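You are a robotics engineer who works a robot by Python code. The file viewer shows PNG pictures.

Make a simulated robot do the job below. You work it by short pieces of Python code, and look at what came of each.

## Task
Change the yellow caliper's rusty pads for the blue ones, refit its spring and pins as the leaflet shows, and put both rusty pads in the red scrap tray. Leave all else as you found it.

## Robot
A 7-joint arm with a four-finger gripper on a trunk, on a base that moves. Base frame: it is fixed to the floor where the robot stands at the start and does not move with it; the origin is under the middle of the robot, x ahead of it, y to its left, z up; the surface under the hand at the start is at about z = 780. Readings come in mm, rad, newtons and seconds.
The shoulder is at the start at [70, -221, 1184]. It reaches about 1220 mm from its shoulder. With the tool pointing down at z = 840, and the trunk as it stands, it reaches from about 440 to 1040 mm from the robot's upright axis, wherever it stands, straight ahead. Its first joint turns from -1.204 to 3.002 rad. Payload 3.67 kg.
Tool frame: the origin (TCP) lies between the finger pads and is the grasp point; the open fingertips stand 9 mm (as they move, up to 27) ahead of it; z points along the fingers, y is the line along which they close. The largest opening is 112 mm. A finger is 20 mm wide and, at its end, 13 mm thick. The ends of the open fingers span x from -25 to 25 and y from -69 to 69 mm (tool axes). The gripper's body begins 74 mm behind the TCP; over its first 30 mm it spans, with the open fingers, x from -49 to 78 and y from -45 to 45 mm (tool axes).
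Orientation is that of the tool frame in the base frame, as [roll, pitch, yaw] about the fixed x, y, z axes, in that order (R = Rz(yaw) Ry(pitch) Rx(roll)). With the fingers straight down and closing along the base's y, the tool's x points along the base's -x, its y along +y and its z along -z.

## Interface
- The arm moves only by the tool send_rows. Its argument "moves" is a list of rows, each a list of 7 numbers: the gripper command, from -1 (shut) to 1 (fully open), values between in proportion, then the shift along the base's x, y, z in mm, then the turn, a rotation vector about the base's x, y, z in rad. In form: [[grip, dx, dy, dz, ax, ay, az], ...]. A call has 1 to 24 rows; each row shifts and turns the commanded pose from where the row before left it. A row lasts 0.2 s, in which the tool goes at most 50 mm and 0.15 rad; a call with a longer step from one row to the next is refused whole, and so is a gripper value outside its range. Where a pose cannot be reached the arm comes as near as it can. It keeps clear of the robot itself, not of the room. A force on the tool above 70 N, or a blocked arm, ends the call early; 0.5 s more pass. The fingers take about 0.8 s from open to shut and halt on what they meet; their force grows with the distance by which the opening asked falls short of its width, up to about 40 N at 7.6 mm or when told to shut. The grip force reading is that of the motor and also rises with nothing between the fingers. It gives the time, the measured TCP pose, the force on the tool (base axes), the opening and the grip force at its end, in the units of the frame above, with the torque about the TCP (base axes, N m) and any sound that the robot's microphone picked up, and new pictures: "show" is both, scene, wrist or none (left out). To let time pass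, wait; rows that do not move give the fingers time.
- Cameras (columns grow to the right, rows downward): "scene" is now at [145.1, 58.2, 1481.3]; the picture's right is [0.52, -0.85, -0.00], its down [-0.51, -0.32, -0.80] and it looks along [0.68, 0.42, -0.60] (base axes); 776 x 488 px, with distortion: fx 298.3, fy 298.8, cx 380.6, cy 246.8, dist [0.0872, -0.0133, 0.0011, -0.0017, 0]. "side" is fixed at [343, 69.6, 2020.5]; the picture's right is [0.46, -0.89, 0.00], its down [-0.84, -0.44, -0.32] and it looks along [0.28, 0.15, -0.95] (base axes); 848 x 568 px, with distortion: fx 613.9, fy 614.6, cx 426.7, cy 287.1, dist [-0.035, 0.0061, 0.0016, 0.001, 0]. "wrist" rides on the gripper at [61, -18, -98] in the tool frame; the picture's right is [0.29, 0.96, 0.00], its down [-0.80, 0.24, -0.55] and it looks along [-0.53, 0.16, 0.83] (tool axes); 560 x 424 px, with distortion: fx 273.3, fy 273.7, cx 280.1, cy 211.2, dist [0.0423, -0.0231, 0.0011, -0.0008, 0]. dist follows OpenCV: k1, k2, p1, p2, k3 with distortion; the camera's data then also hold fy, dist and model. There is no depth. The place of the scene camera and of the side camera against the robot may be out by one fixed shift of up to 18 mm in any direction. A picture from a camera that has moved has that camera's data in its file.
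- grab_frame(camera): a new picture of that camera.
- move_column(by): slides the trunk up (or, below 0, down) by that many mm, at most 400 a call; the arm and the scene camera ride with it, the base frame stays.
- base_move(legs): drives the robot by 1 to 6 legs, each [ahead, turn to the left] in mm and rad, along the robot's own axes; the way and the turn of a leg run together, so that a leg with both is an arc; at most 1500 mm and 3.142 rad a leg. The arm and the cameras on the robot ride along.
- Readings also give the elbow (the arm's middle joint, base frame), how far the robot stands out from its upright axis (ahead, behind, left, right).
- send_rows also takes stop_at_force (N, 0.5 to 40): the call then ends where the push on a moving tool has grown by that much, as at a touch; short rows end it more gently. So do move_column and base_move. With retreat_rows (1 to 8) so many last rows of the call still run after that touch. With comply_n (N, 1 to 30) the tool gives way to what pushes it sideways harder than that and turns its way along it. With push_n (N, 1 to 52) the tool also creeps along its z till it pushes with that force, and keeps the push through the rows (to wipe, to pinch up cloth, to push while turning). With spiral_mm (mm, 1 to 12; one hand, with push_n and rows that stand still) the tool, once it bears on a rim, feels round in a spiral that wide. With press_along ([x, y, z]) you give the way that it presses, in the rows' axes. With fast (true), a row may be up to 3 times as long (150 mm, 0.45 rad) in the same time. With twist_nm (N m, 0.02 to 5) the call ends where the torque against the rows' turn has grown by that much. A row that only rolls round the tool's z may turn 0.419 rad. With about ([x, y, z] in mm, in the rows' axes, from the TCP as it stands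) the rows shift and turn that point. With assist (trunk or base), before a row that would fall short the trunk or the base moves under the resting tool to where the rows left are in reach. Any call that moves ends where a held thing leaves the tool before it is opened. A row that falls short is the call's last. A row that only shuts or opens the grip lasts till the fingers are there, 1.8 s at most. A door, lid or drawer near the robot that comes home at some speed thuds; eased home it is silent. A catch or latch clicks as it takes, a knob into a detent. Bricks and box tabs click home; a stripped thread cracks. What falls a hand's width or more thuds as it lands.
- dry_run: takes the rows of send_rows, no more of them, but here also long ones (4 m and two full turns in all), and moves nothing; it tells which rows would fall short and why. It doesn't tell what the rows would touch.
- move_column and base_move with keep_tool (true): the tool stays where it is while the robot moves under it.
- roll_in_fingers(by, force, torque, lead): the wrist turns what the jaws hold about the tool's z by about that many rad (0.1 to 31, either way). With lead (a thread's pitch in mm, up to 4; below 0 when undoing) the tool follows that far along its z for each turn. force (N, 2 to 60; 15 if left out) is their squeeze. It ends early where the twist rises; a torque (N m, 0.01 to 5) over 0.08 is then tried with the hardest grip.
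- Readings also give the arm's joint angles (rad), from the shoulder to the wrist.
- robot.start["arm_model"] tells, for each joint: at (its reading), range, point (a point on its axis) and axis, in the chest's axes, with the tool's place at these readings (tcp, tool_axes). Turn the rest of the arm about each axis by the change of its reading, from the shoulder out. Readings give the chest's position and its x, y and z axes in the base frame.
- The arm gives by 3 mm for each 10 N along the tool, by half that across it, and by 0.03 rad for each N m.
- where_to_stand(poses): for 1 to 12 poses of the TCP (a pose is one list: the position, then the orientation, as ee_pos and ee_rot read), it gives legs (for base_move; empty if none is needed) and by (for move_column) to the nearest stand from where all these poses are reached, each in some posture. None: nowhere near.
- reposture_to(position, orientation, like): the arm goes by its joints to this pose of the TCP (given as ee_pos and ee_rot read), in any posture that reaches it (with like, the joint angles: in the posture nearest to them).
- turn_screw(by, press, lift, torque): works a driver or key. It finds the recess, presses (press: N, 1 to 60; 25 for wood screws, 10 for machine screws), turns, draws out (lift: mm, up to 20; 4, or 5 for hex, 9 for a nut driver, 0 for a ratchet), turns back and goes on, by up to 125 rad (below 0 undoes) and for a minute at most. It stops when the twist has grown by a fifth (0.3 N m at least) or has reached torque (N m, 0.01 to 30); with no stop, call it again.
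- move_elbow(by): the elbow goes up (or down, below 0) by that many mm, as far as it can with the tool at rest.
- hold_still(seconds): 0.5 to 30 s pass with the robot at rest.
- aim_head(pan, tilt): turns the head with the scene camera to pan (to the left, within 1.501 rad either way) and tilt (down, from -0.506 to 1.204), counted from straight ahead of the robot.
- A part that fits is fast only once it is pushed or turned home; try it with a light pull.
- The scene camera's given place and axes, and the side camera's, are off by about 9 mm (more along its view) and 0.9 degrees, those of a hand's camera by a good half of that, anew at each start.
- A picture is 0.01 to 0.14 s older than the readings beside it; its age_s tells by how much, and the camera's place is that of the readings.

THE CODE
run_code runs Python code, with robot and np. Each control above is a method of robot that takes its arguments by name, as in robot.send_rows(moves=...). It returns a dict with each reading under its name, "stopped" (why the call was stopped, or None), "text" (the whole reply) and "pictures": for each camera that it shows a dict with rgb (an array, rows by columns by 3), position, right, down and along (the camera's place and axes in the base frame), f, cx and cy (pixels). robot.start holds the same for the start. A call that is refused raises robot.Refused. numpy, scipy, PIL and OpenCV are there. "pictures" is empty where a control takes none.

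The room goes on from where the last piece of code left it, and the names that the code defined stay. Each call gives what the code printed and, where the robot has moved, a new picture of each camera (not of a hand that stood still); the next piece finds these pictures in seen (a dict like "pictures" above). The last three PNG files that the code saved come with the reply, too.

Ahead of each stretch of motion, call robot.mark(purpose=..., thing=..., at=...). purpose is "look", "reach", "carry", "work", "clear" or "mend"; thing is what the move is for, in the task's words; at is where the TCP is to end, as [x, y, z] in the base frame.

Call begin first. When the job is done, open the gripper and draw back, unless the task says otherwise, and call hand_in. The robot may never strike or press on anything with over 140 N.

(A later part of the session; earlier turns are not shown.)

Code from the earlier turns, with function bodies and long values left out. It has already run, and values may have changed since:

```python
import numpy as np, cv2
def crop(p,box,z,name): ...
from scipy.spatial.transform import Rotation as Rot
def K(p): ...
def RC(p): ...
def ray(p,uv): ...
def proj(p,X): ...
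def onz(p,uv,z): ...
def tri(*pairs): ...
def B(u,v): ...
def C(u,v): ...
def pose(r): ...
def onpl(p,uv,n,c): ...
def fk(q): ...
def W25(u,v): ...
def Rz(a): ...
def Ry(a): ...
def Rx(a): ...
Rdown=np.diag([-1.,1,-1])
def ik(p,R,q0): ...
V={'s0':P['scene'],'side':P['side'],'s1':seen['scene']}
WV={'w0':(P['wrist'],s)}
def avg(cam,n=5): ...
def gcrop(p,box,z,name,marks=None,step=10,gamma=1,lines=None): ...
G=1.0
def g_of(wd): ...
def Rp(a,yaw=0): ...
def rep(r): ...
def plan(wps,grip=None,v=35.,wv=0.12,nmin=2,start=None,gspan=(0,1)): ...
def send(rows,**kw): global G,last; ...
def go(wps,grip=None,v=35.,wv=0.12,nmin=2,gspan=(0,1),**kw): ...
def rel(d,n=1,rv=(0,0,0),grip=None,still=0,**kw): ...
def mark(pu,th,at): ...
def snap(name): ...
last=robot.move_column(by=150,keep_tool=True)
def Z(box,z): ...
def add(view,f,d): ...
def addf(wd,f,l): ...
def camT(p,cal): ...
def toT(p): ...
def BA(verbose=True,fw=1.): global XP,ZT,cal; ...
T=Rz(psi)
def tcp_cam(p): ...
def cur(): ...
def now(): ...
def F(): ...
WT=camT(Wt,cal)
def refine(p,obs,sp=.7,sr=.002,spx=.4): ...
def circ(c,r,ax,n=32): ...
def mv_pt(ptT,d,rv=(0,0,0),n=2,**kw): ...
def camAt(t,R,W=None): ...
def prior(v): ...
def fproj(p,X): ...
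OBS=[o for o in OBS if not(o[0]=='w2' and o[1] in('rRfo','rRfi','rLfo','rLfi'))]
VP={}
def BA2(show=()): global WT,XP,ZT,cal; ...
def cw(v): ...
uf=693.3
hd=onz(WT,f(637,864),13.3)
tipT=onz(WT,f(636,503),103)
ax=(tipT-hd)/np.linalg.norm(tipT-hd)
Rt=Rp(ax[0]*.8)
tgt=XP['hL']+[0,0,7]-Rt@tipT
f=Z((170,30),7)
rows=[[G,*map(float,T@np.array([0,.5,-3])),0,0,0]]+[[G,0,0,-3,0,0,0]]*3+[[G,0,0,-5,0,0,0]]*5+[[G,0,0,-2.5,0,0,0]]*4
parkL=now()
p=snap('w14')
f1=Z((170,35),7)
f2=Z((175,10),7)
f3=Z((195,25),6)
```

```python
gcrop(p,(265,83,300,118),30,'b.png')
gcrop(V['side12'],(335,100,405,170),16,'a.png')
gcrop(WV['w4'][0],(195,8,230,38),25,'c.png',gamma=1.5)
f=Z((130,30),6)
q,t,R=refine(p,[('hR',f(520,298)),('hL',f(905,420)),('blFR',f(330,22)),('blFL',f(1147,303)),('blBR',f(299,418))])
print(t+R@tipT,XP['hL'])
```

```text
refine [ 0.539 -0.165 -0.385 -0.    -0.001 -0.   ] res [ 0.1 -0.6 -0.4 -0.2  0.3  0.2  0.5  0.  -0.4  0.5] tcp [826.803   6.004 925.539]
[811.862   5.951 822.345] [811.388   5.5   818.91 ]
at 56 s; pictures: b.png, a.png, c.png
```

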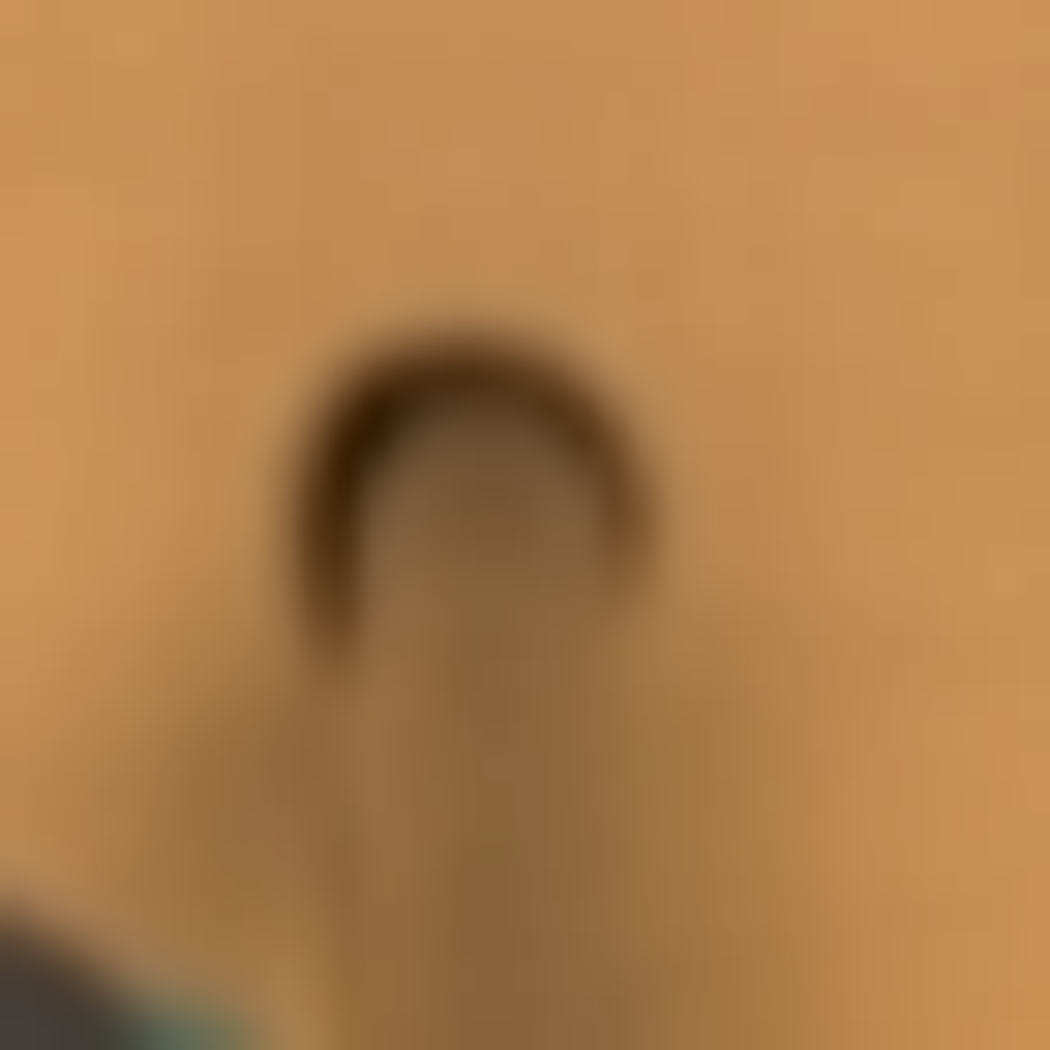

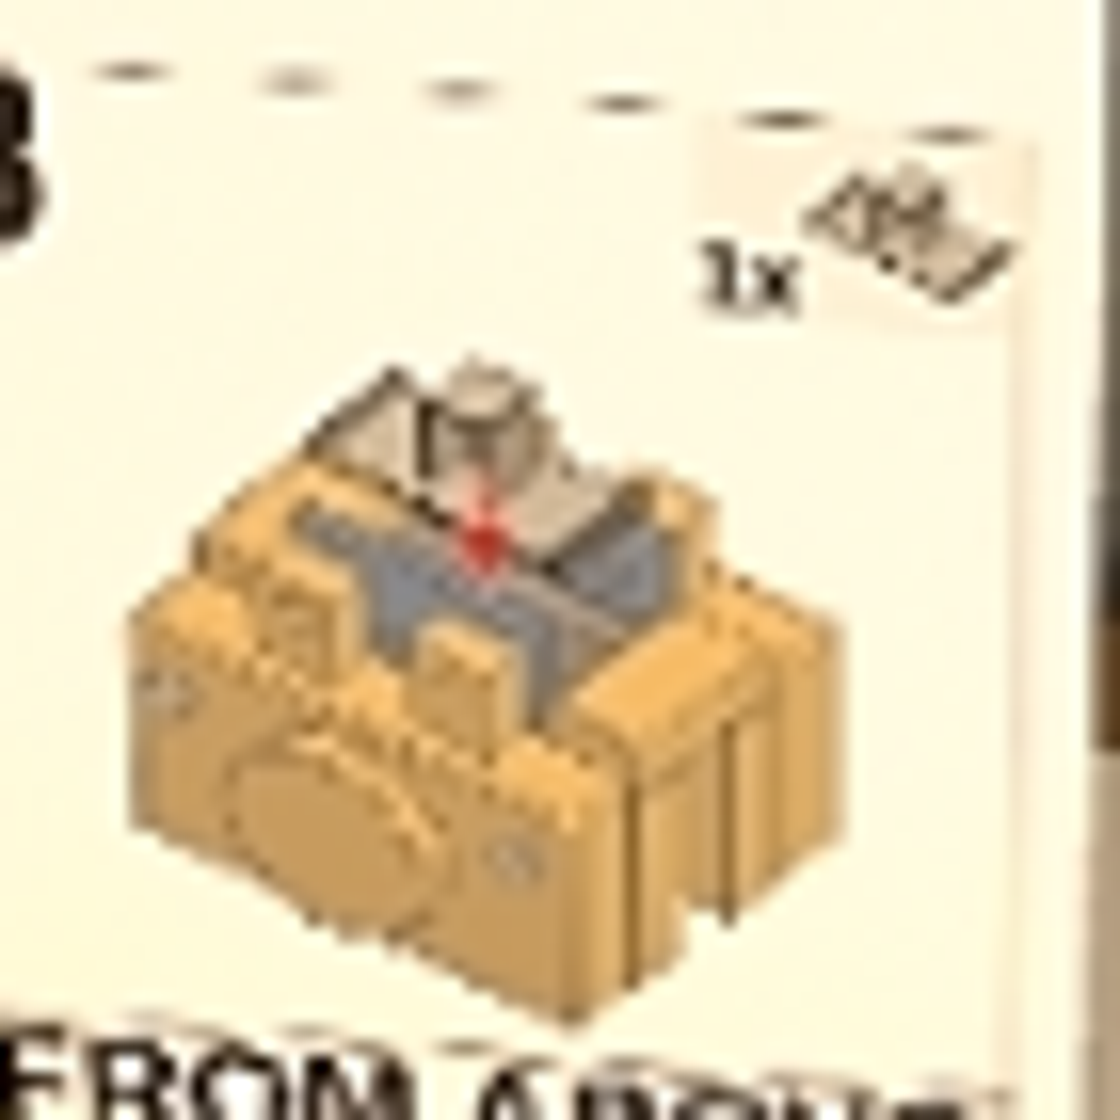

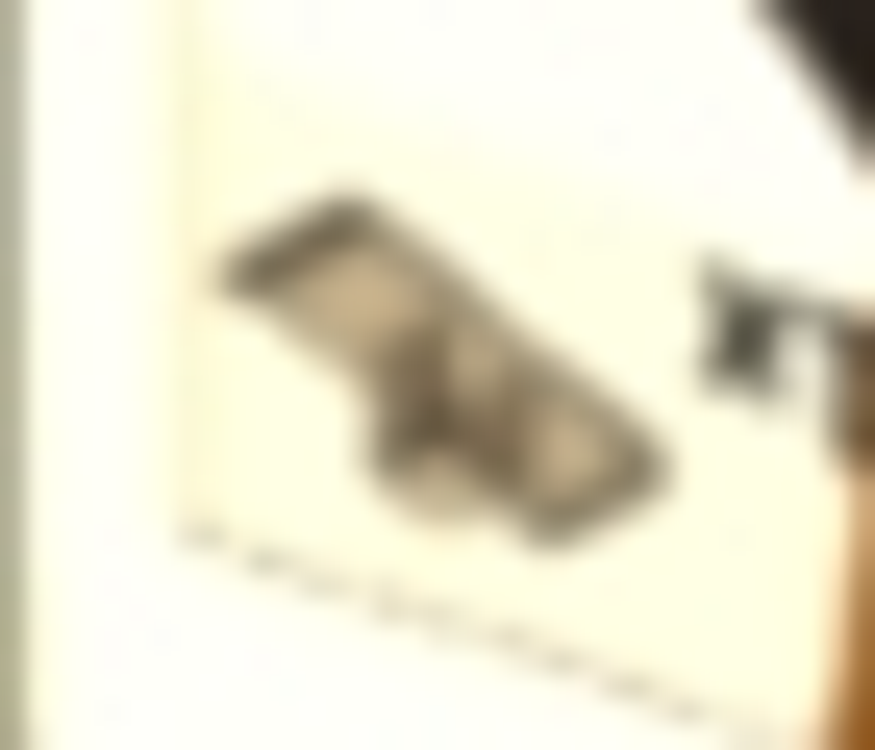

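```python
add('w14',f,dict(hR=(520,298),hL=(905,420),blFR=(330,22),blFL=(1147,303),blBR=(299,418)))
rows=[[G,*map(float,T@np.array([-.4,-.5,-.5])),0,0,0]]+[[G,0,0,-1.5,0,0,0]]*3+[[G,0,0,-5,0,0,0]]*6+[[G,0,0,-2.5,0,0,0]]*3
send(rows,stop_at_force=4);parkL=now()
p=snap('w15')
if parkL[0][2]<891:
    mark('clear','left pin',parkL[0]+[0,0,25]); rel([0,0,0],grip=g_of(21))
gcrop(p,(130,30,350,200),6,'a.png',gamma=.8)
```

```text
t=59.3 p [825.738   4.752 888.3  ] rv [ 0.005 -0.014  0.003] F [ 1.005 -0.721  1.6  ] M [-0.03  -0.021 -0.01 ] w 14.0 ff 40.0 stop stopped in row 13: the force on the tool changed by as much as was asked; the commanded pose now lies on the row's line, as far along as the tool got
    ['joint angles: [1.777, 0.546, 0.524, 1.114, -0.852, -0.866, 0.117]', "joints allow a turn about the tool's z of: [3.665, -3.142]", "stopped in row 13: the force on the tool changed by as much as was asked; the commanded pose now lies on the row's line, as far along as the tool got"]
now [826.47    4.743 888.228] [ 0.004 -0.014  0.003]
t=59.9 p [826.641   6.761 887.   ] rv [ 0.005 -0.014  0.003] F [-0.242  0.203  0.1  ] M [-0.019  0.007  0.03 ] w 20.5 ff 0.0 stop None
    ['mean force: [0.35, 0.26, 0.35]', 'joint angles: [1.775, 0.545, 0.524, 1.114, -0.85, -0.867, 0.117]', "joints allow a turn about the tool's z of: [3.665, -3.142]"]
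at 60 s; pictures: scene, wrist, side, a.png
```

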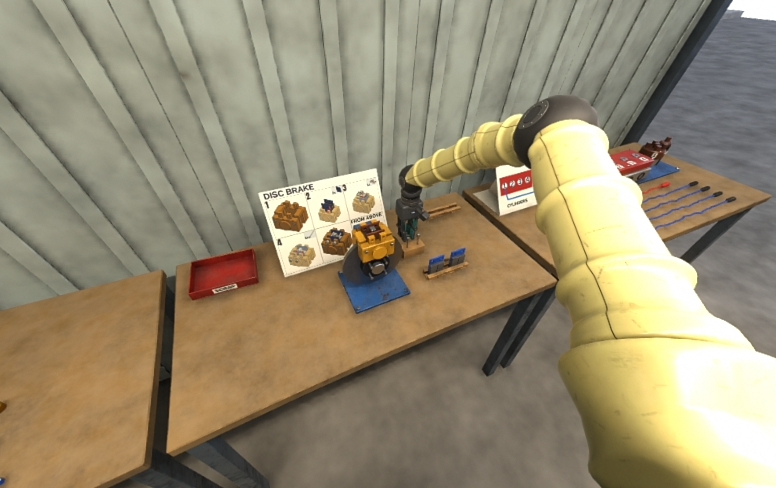

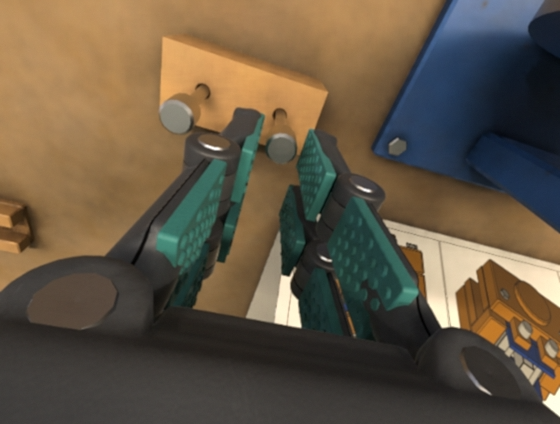

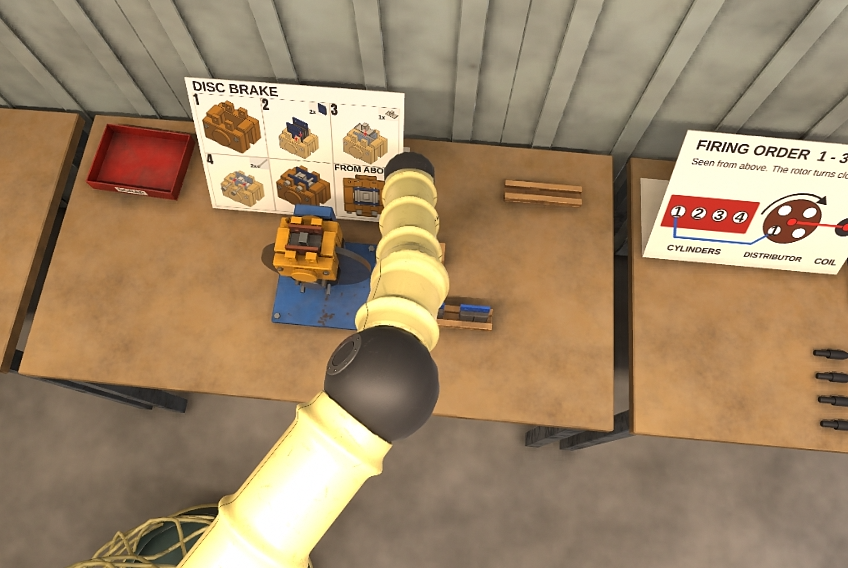

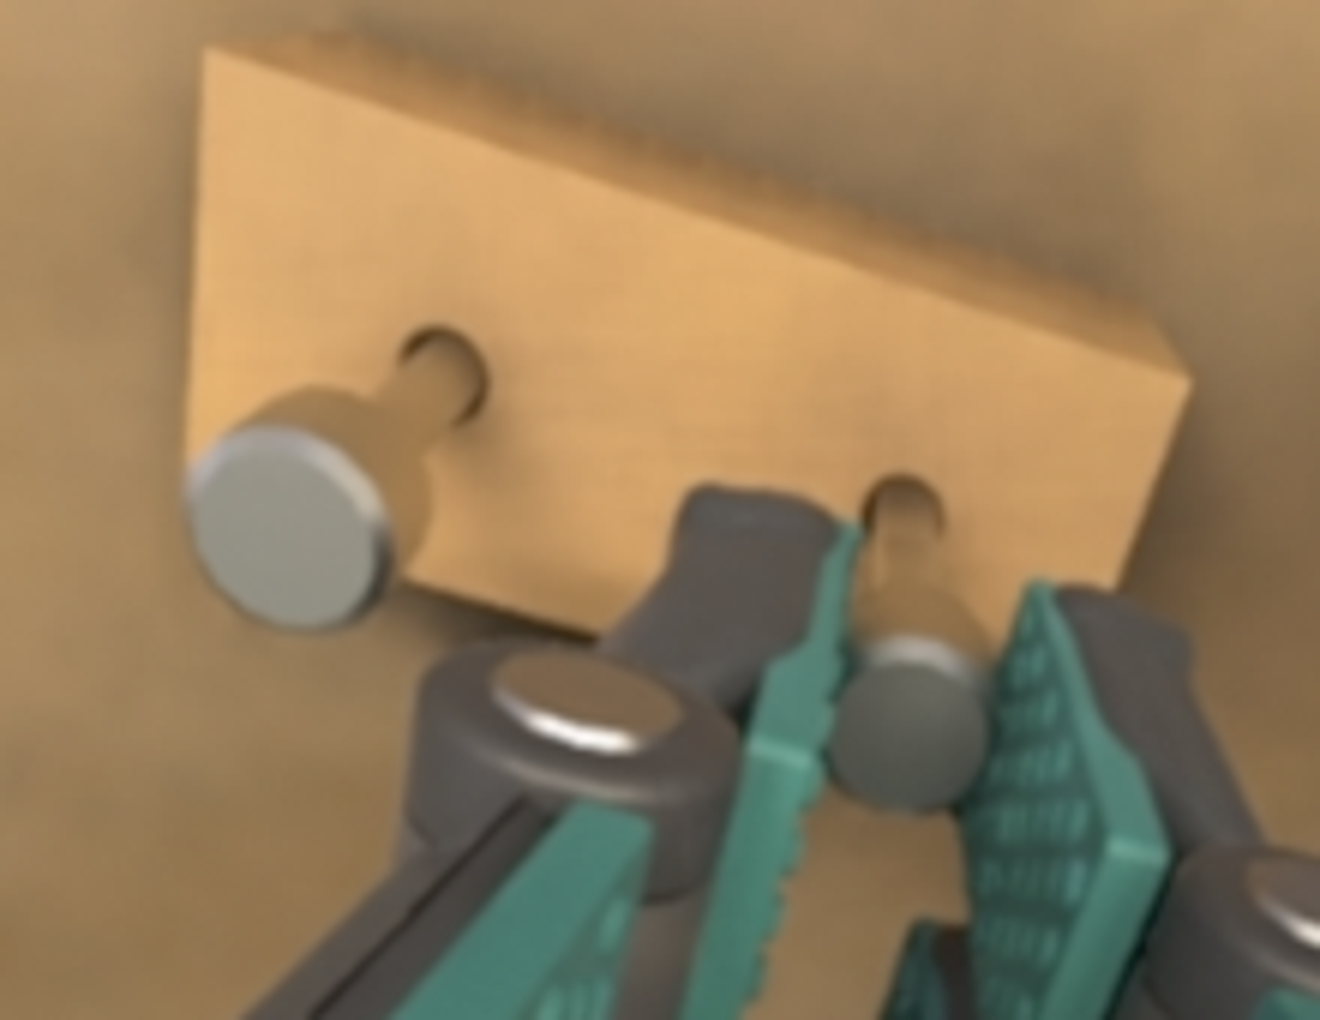

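```python
add('w15',f,dict(hR=(443,376),hL=(902,516),blFR=(205,45),blFL=(1193,378),headR=(286,537)))
p=snap('w16')
mark('reach','spring',[732.8,182.7,1062.5])
go([([825,6,925],None),([795,45,1065],Rp(.25)),([745,150,1098],Rp(.42)),([732.8,182.7,1088],Rp(.45))],grip=g_of(25),gspan=(.2,.6));now()
p=snap('w17')
gcrop(p,(170,0,400,230),5,'a.png',gamma=.65,marks=proj(cw('w17'),[XP[k] for k in XP if k[0] in 'eko']))
```

```text
t=62.7 p [ 730.705  183.059 1086.7  ] rv [-0.004 -0.446 -0.006] F [-0.167 -0.149  0.   ] M [ 0.026  0.011 -0.05 ] w 23.7 ff 0.1 stop None
    ['joint angles: [2.395, 0.251, 0.119, 1.915, -1.365, -0.175, 1.101]', "joints allow a turn about the tool's z of: [4.538, -4.189]"]
now [ 731.223  183.141 1086.51 ] [-0.004 -0.446 -0.006]
at 63 s; pictures: scene, wrist, side, a.png
```

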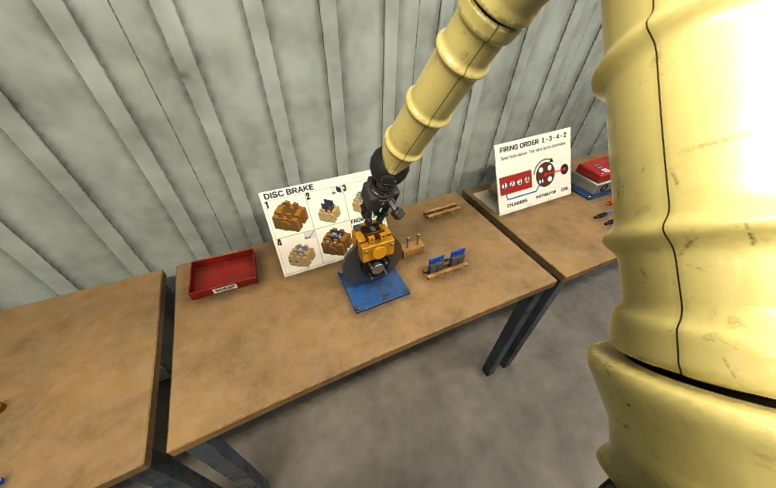

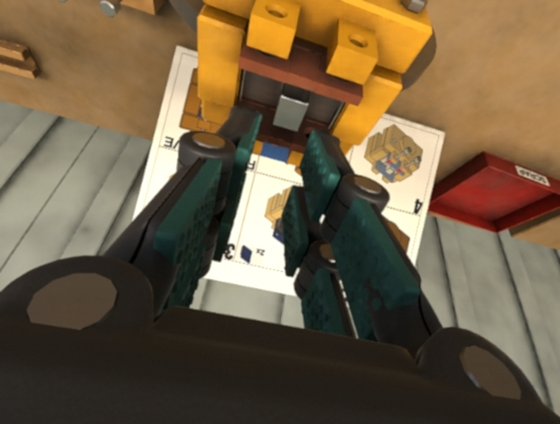

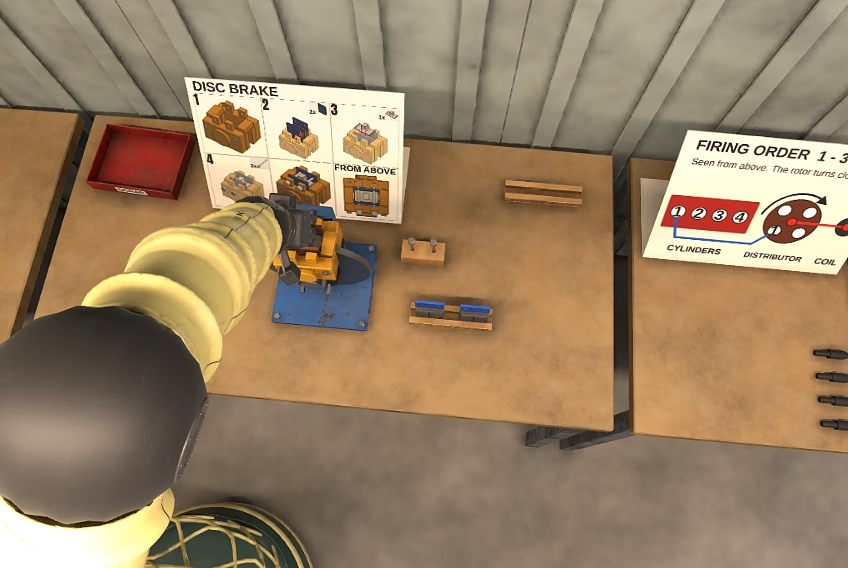

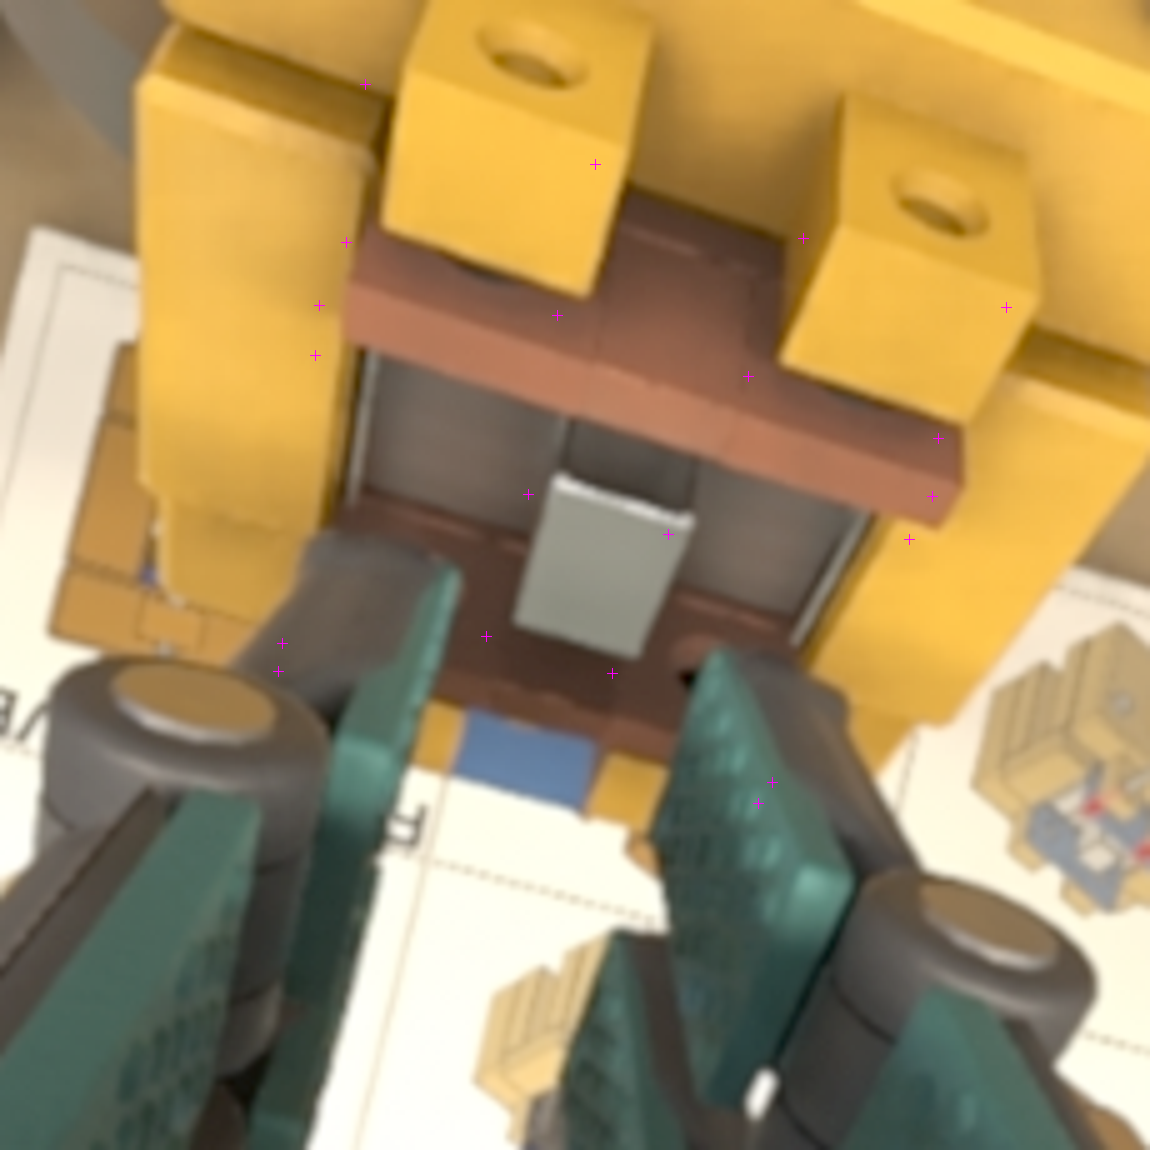

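```python
f=Z((170,0),5)
ob=dict(eRfo=(403,64),eRfi=(634,147),eRbo=(382,226),eRbi=(588,298),eLfi=(836,221),eLfo=(1041,292),eLbi=(779,360),eLbo=(966,423),holeR=(533,55),lBR=(34,227))
q,t,R=refine(p,[(k,f(*v)) for k,v in ob.items()]+[('lBL',(445,131.5))],sp=2,sr=.005)
print(Rot.from_matrix(R@Rdown.T).as_rotvec(), tcp_cam(p)[0], tcp_cam(robot.grab_frame(camera='wrist')['pictures']['wrist'])[0])
for k,uv in dict(kfR=(553,490),kfL=(690,531),kbR=(513,622),kbL=(638,659),oFfR=(349,283),oFbR=(343,338),oFfL=(962,481),oFbL=(938,527)).items(): print(k,onz(q,f(*uv),1037.3))
for k,uv in dict(sRb=(352,503),sLb=(795,643),sRf=(372,355),sLf=(865,512)).items(): print(k,onz(q,f(*uv),1024))
print('holeL',onpl(q,f(941,204),[1,0,0],uf))
def fkT(r):
    a,Rr,_=fk(r['joint angles']); Cx=np.array(r['chest axes']).T; return T.T@(np.array(r['chest position'])+Cx@a),T.T@Cx@Rr
for v in VP: print(v,VP[v][0]-T.T@np.array(WV[v][1]['ee_pos']),VP[v][0]-tcp_cam(WV[v][0])[0],VP[v][0]-fkT(WV[v][1])[0],WV[v][1]['chest position'])
print(t-fkT(last)[0],last['chest position'])
```

```text
refine [-2.746  1.408 -1.449  0.002 -0.     0.002] res [ 0.1  0.7 -0.6  0.2 -0.1 -0.1  0.5  0.2  0.2  0.2 -0.5 -0.2  0.2  0.2  0.5  0.  -0.3 -1.2  0.2 -0.  -0.2  0.1] tcp [ 731.968  180.779 1088.749]
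[-0.006 -0.447 -0.005] [ 731.74   183.223 1086.32 ] [ 731.74   183.223 1086.32 ]
kfR [ 722.874  175.658 1037.3  ]
kfL [ 722.641  189.61  1037.3  ]
kbR [ 739.894  175.643 1037.3  ]
kbL [ 739.861  189.763 1037.3  ]
oFfR [ 709.546  153.959 1037.3  ]
oFbR [ 714.589  154.048 1037.3  ]
oFfL [ 709.077  211.248 1037.3  ]
oFbL [ 714.169  211.585 1037.3  ]
sRb [ 742.158  155.68  1024.   ]
sLb [ 742.733  208.821 1024.   ]
sRf [ 724.308  155.439 1024.   ]
sLf [ 723.984  208.658 1024.   ]
holeL [ 693.3    200.81  1026.057]
w0 [-0.222  0.174  0.119] [ 0.505 -0.216 -0.059] [ 0.155 -1.319 -0.272] [-0.2, 0.3, 1184.4]
w1 [-0.046 -0.113 -0.16 ] [-0.061  0.206  0.274] [-0.563 -0.362 -0.06 ] [-225.0, 452.4, 1184.5]
w10 [0.879 0.406 0.187] [-0.254  1.134 -0.032] [ 0.509 -0.945 -0.435] [-226.0, 452.9, 1335.1]
w11 [-0.921 -1.073 -0.329] [ 0.687 -0.948  1.436] [ 0.018 -1.284 -0.857] [-225.8, 452.8, 1335.0]
w2 [0.189 0.888 0.458] [-0.147  0.538  0.291] [-0.142 -0.764  0.325] [-226.1, 452.8, 1332.9]
w3 [0.268 0.116 0.291] [ 0.201  0.238 -0.169] [ 0.709 -0.198  0.511] [-226.0, 452.9, 1332.9]
w4 [-0.101  0.002 -0.211] [ 0.732  0.528 -0.14 ] [ 0.053 -0.321 -0.57 ] [-225.7, 452.5, 1333.0]
w7 [ 0.449  0.514 -1.009] [-1.213 -0.644  0.662] [ 0.799 -1.024  0.06 ] [-226.4, 452.5, 1333.6]
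w8 [-0.166  0.106 -0.231] [ 0.29  -0.021  0.017] [ 2.161 -0.188  0.104] [-226.5, 452.4, 1333.9]
w9 [ 0.503 -0.818  0.24 ] [-0.801 -0.436  0.888] [ 1.521 -1.514  0.305] [-226.0, 452.5, 1333.9]
w12 [-0.256 -0.531 -0.396] [ 1.07  -0.521  1.12 ] [-0.712  1.693 -0.942] [-224.4, 451.3, 1334.7]
w13 [-0.981  0.103 -0.797] [-0.699 -0.125 -0.303] [-0.139  0.169 -0.796] [-225.3, 451.7, 1335.7]
[-0.069 -4.02   0.517] [-225.3, 453.5, 1335.8]
at 63 s; pictures: none, as the robot has not moved
```

```python
ob.update(holeL=(941,204),kbR=(513,622),kbL=(638,659),oFfR=(349,283),oFbR=(343,338),oFfL=(962,481),oFbL=(938,527)); add('w17',f,ob); OBS.append(('w17','lBL',np.array([445,131.5])))
def row(d,rv=(0,0,0),g=None): return [G if g is None else g]+list(map(float,T@np.array(d,float)))+list(map(float,T@np.array(rv,float)))
send([row([.4,.95,-4.5],[.003,-.001,.002])]*2+[row([0,0,-4.3])]*4,stop_at_force=4)
if not last['stopped']: rel([0,0,0],grip=g_of(8),still=1)
now();p=snap('w18')
gcrop(p,(170,0,400,230),5,'a.png',gamma=.65,marks=proj(cw('w18'),[XP[k] for k in XP if k[0] in 'e']))
```

```text
t=64.4 p [ 732.759  185.258 1061.6  ] rv [-0.004 -0.452  0.004] F [-1.06   0.312  0.6  ] M [0.045 0.004 0.02 ] w 23.7 ff 0.0 stop None
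    ['joint angles: [2.36, 0.11, 0.007, 1.909, -1.401, -0.009, 1.22]', "joints allow a turn about the tool's z of: [5.934, -5.585]"]
t=65.6 p [ 733.378  183.291 1061.8  ] rv [ 0.002 -0.451  0.006] F [0.405 1.023 0.7  ] M [ 0.037 -0.015  0.   ] w 13.8 ff 25.7 stop None
    ['mean force: [0.02, -0.2, 0.38]', 'joint angles: [2.36, 0.113, 0.009, 1.909, -1.401, -0.01, 1.218]', "joints allow a turn about the tool's z of: [5.934, -5.585]"]
now [ 732.946  183.547 1061.875] [ 0.    -0.452  0.006]
at 66 s; pictures: scene, wrist, side, a.png
```

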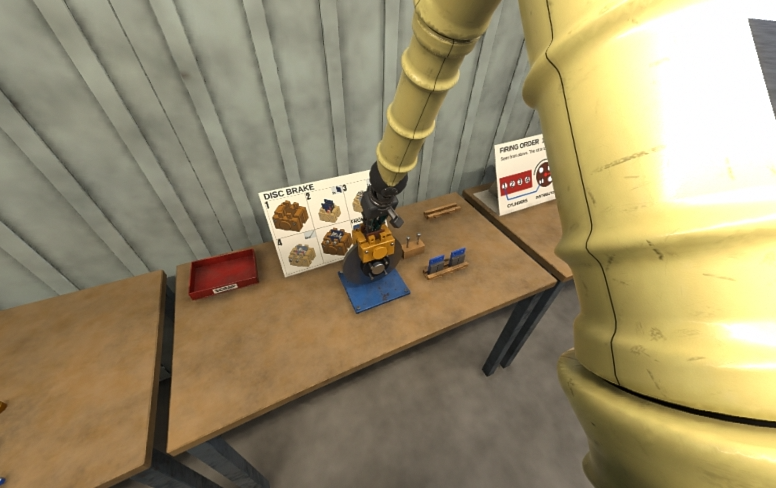

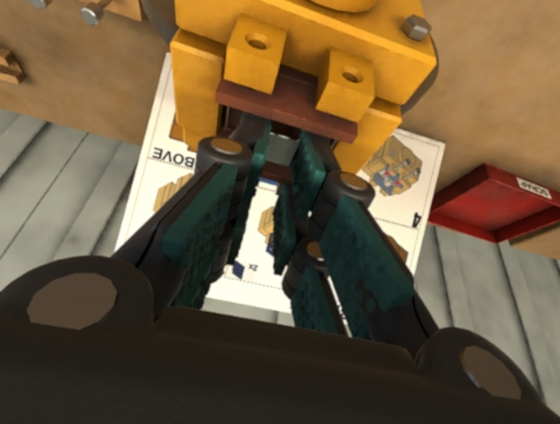

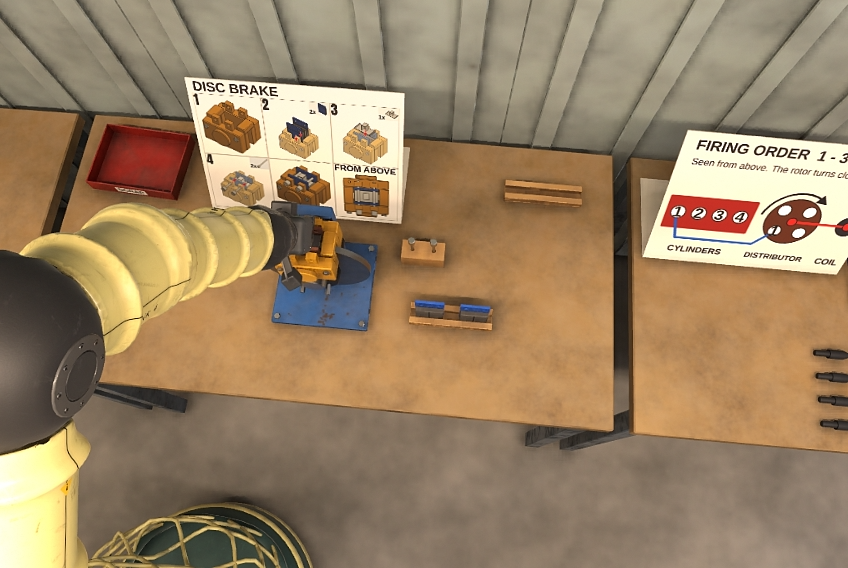

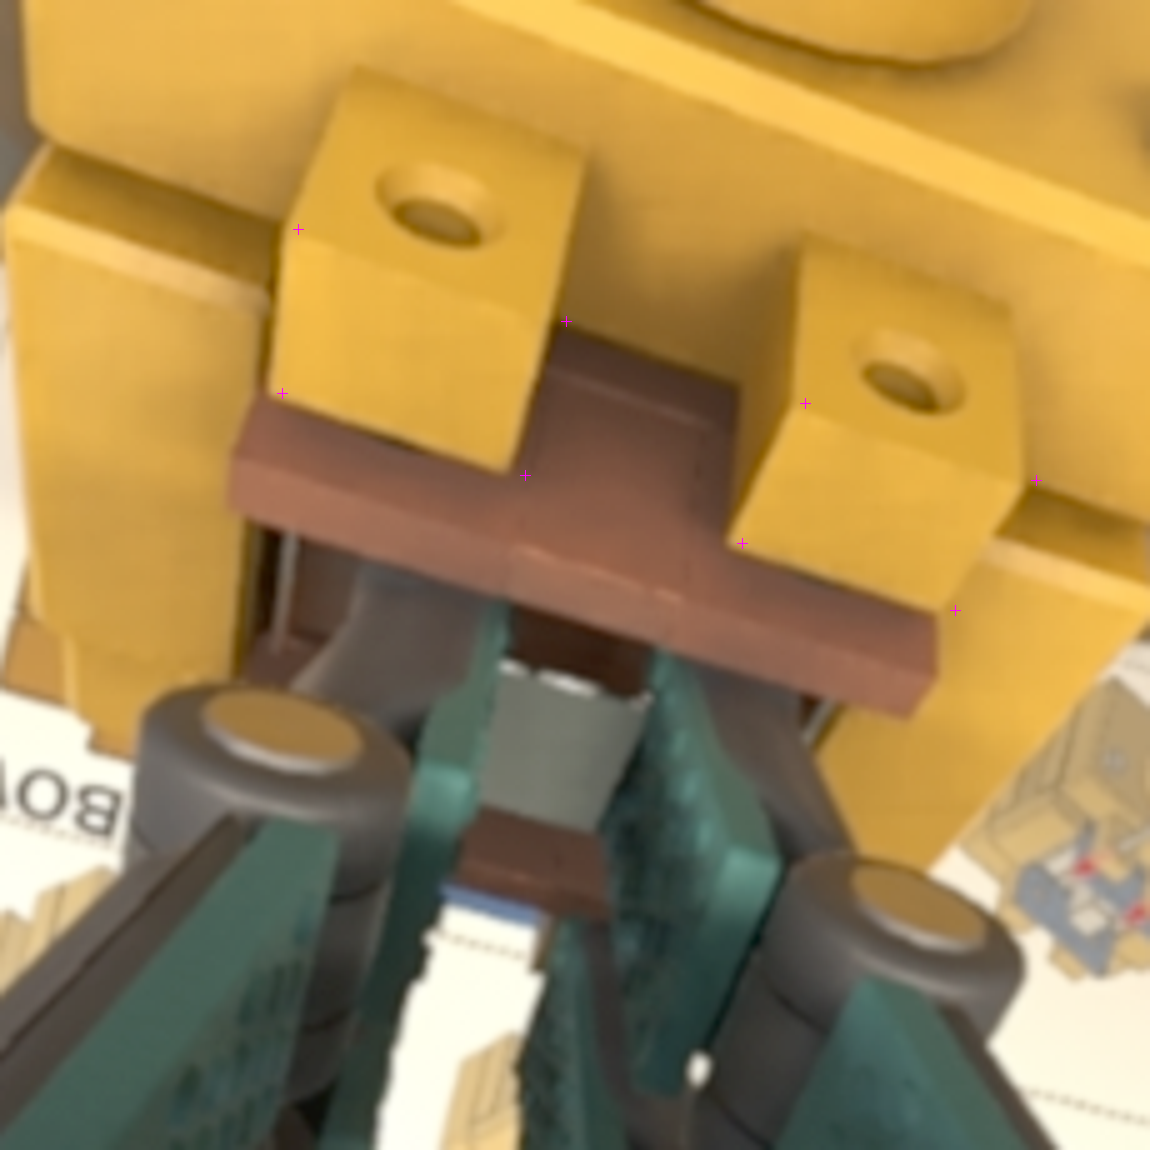

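```python
ob=dict(eRfo=(286,226),eRfi=(551,319),eRbo=(268,391),eRbi=(511,474),eLfi=(793,404),eLfo=(1023,484),eLbi=(728,545),eLbo=(940,616),holeR=(437,203),holeL=(908,372))
add('w18',f,ob); XP['holeL']=np.array([693.2,200.6,1025.8])
q,tS,RS=refine(p,[(k,f(*v)) for k,v in ob.items()],sp=1.2,sr=.003)
mark('carry','spring',[600,20,823])
rel([0,0,36],7,stop_at_force=8);now()
p=snap('w19')
gcrop(p,(170,0,400,230),5,'a.png',gamma=.65)
```

```text
refine [ 0.453  0.274  0.543 -0.002 -0.003  0.003] res [-0.5  0.4  0.1  0.5  0.1  0.2  0.   0.2 -0.5  0.3 -0.3 -0.1  0.  -0.1  0.3 -0.6  0.4 -0.8  0.3 -0. ] tcp [ 732.826  184.647 1061.672]
t=67.4 p [ 733.249  183.235 1097.1  ] rv [-0.    -0.451  0.005] F [ 0.465 -0.184  0.3  ] M [0.011 0.028 0.   ] w 13.8 ff 26.3 stop None
    ['joint angles: [2.41, 0.267, 0.129, 1.918, -1.346, -0.19, 1.065]', "joints allow a turn about the tool's z of: [4.363, -4.014]"]
now [ 732.611  183.663 1097.412] [-0.002 -0.451  0.006]
at 67 s; pictures: scene, wrist, side, a.png
```

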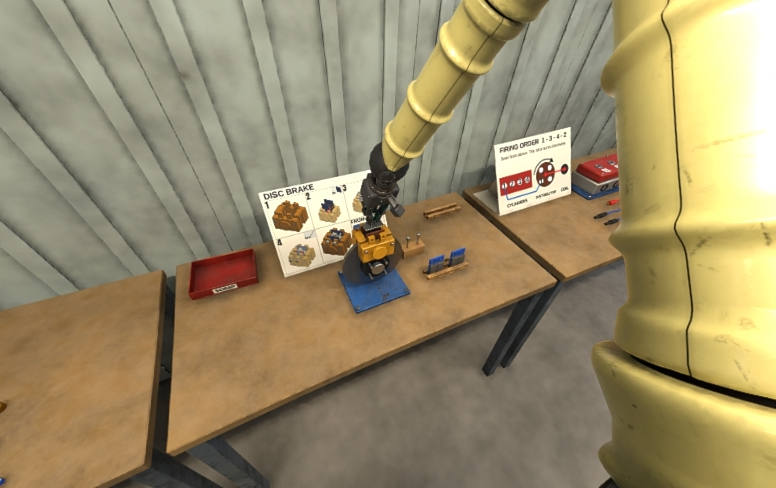

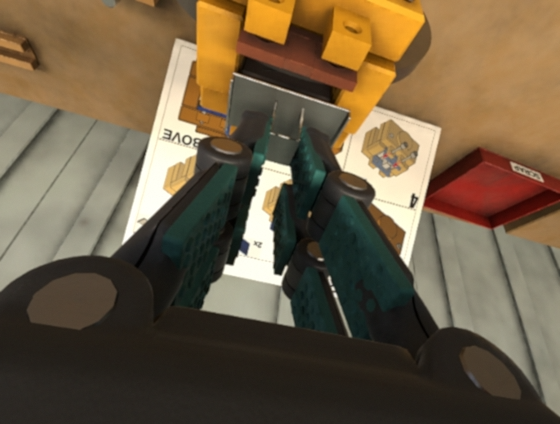

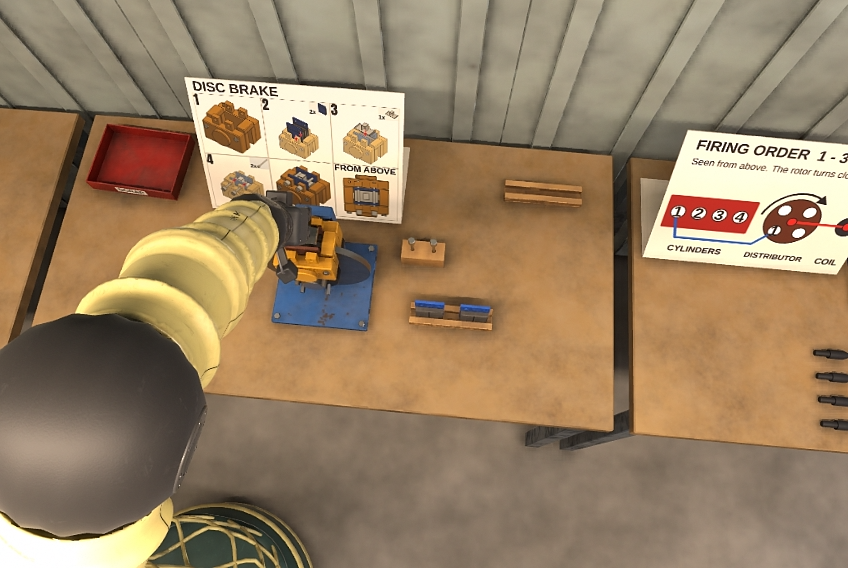

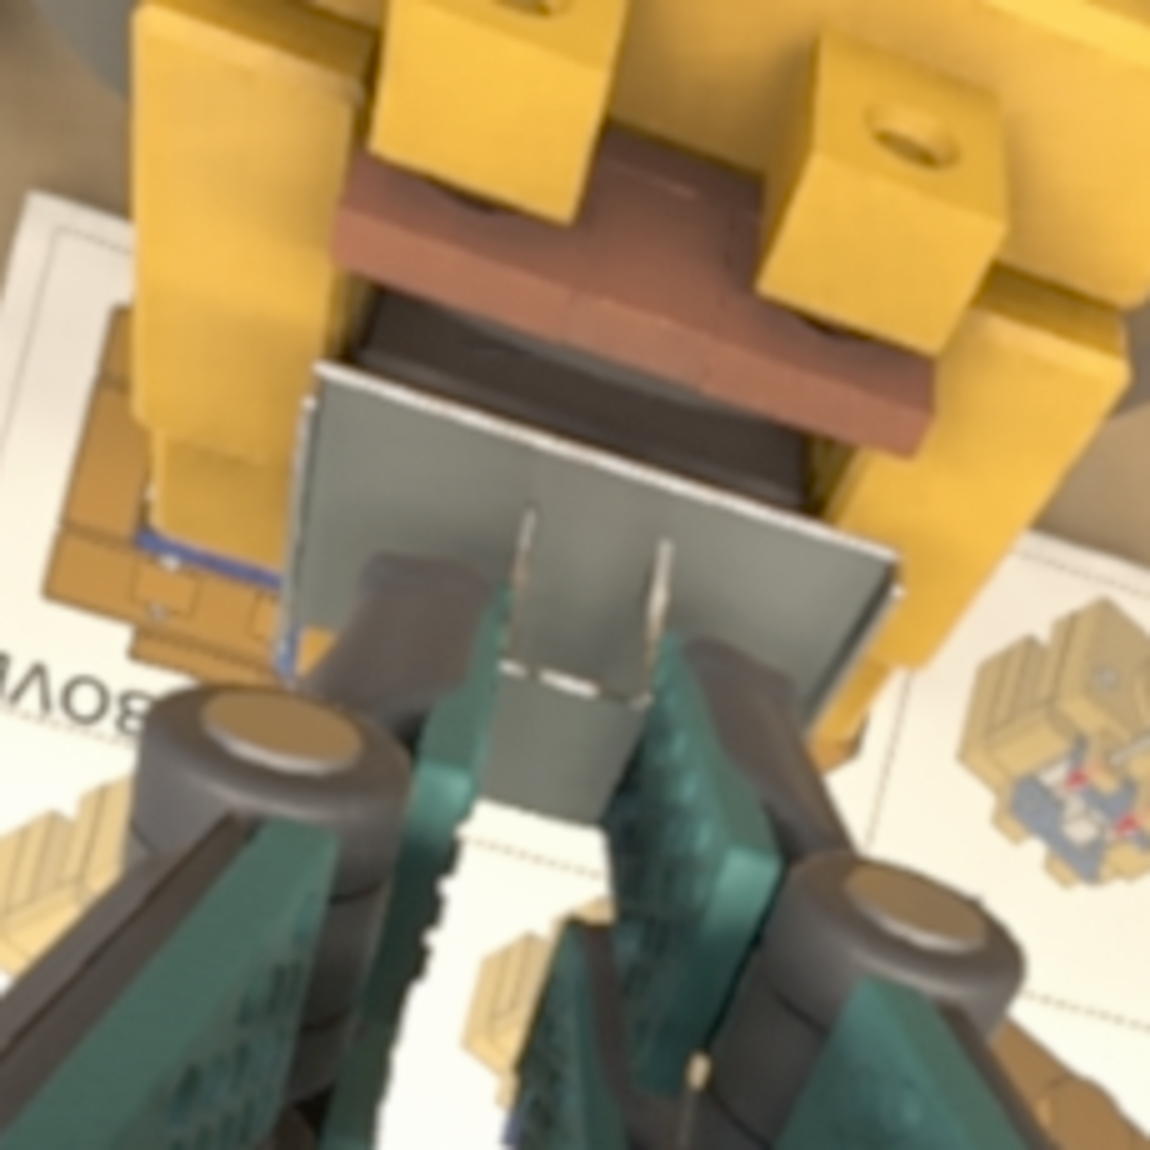

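```python
add('w19',f,dict(eRbo=(370,150),eRbi=(570,224),eLfi=(810,160),eLfo=(1006,231),eLbi=(757,292),eLbo=(936,357),holeL=(912,136),oFfR=(340,207),oFbR=(335,261),oFfL=(935,412),oFbL=(913,457),lBR=(28,190)))
go([([705,120,1098],Rp(.45)),([635,45,985],None),([615,25,842],None)]);now()
p=snap('w20')
rel([0,0,-26],8,stop_at_force=2.5);parkS=now()
p=snap('w21')
gcrop(WV['w20'][0],(0,0,420,260),3.4,'a.png',gamma=.8)
gcrop(p,(170,0,400,230),5,'b.png',gamma=.65)
```

```text
t=70.6 p [614.469  26.667 841.   ] rv [ 0.005 -0.446 -0.004] F [ 0.744 -0.295  0.8  ] M [-0.021  0.03  -0.01 ] w 13.8 ff 25.5 stop None
    ['joint angles: [1.944, 0.063, -0.375, 1.902, -0.841, 0.576, 0.651]', "joints allow a turn about the tool's z of: [5.061, -1.92]"]
now [615.112  26.051 841.337] [ 0.005 -0.448 -0.005]
t=72.4 p [615.29   25.481 827.1  ] rv [ 0.005 -0.446 -0.004] F [0.074 0.186 0.4  ] M [0.035 0.008 0.02 ] w 13.8 ff 25.8 stop stopped in row 6: the force on the tool changed by as much as was asked; the commanded pose now lies on the row's line, as far along as the tool got
    ['joint angles: [1.918, 0.066, -0.372, 1.883, -0.826, 0.581, 0.642]', "joints allow a turn about the tool's z of: [5.061, -1.92]", "stopped in row 6: the force on the tool changed by as much as was asked; the commanded pose now lies on the row's line, as far along as the tool got"]
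now [615.664  25.514 826.698] [ 0.006 -0.448 -0.005]
at 72 s; pictures: scene, wrist, side, a.png, b.png
```

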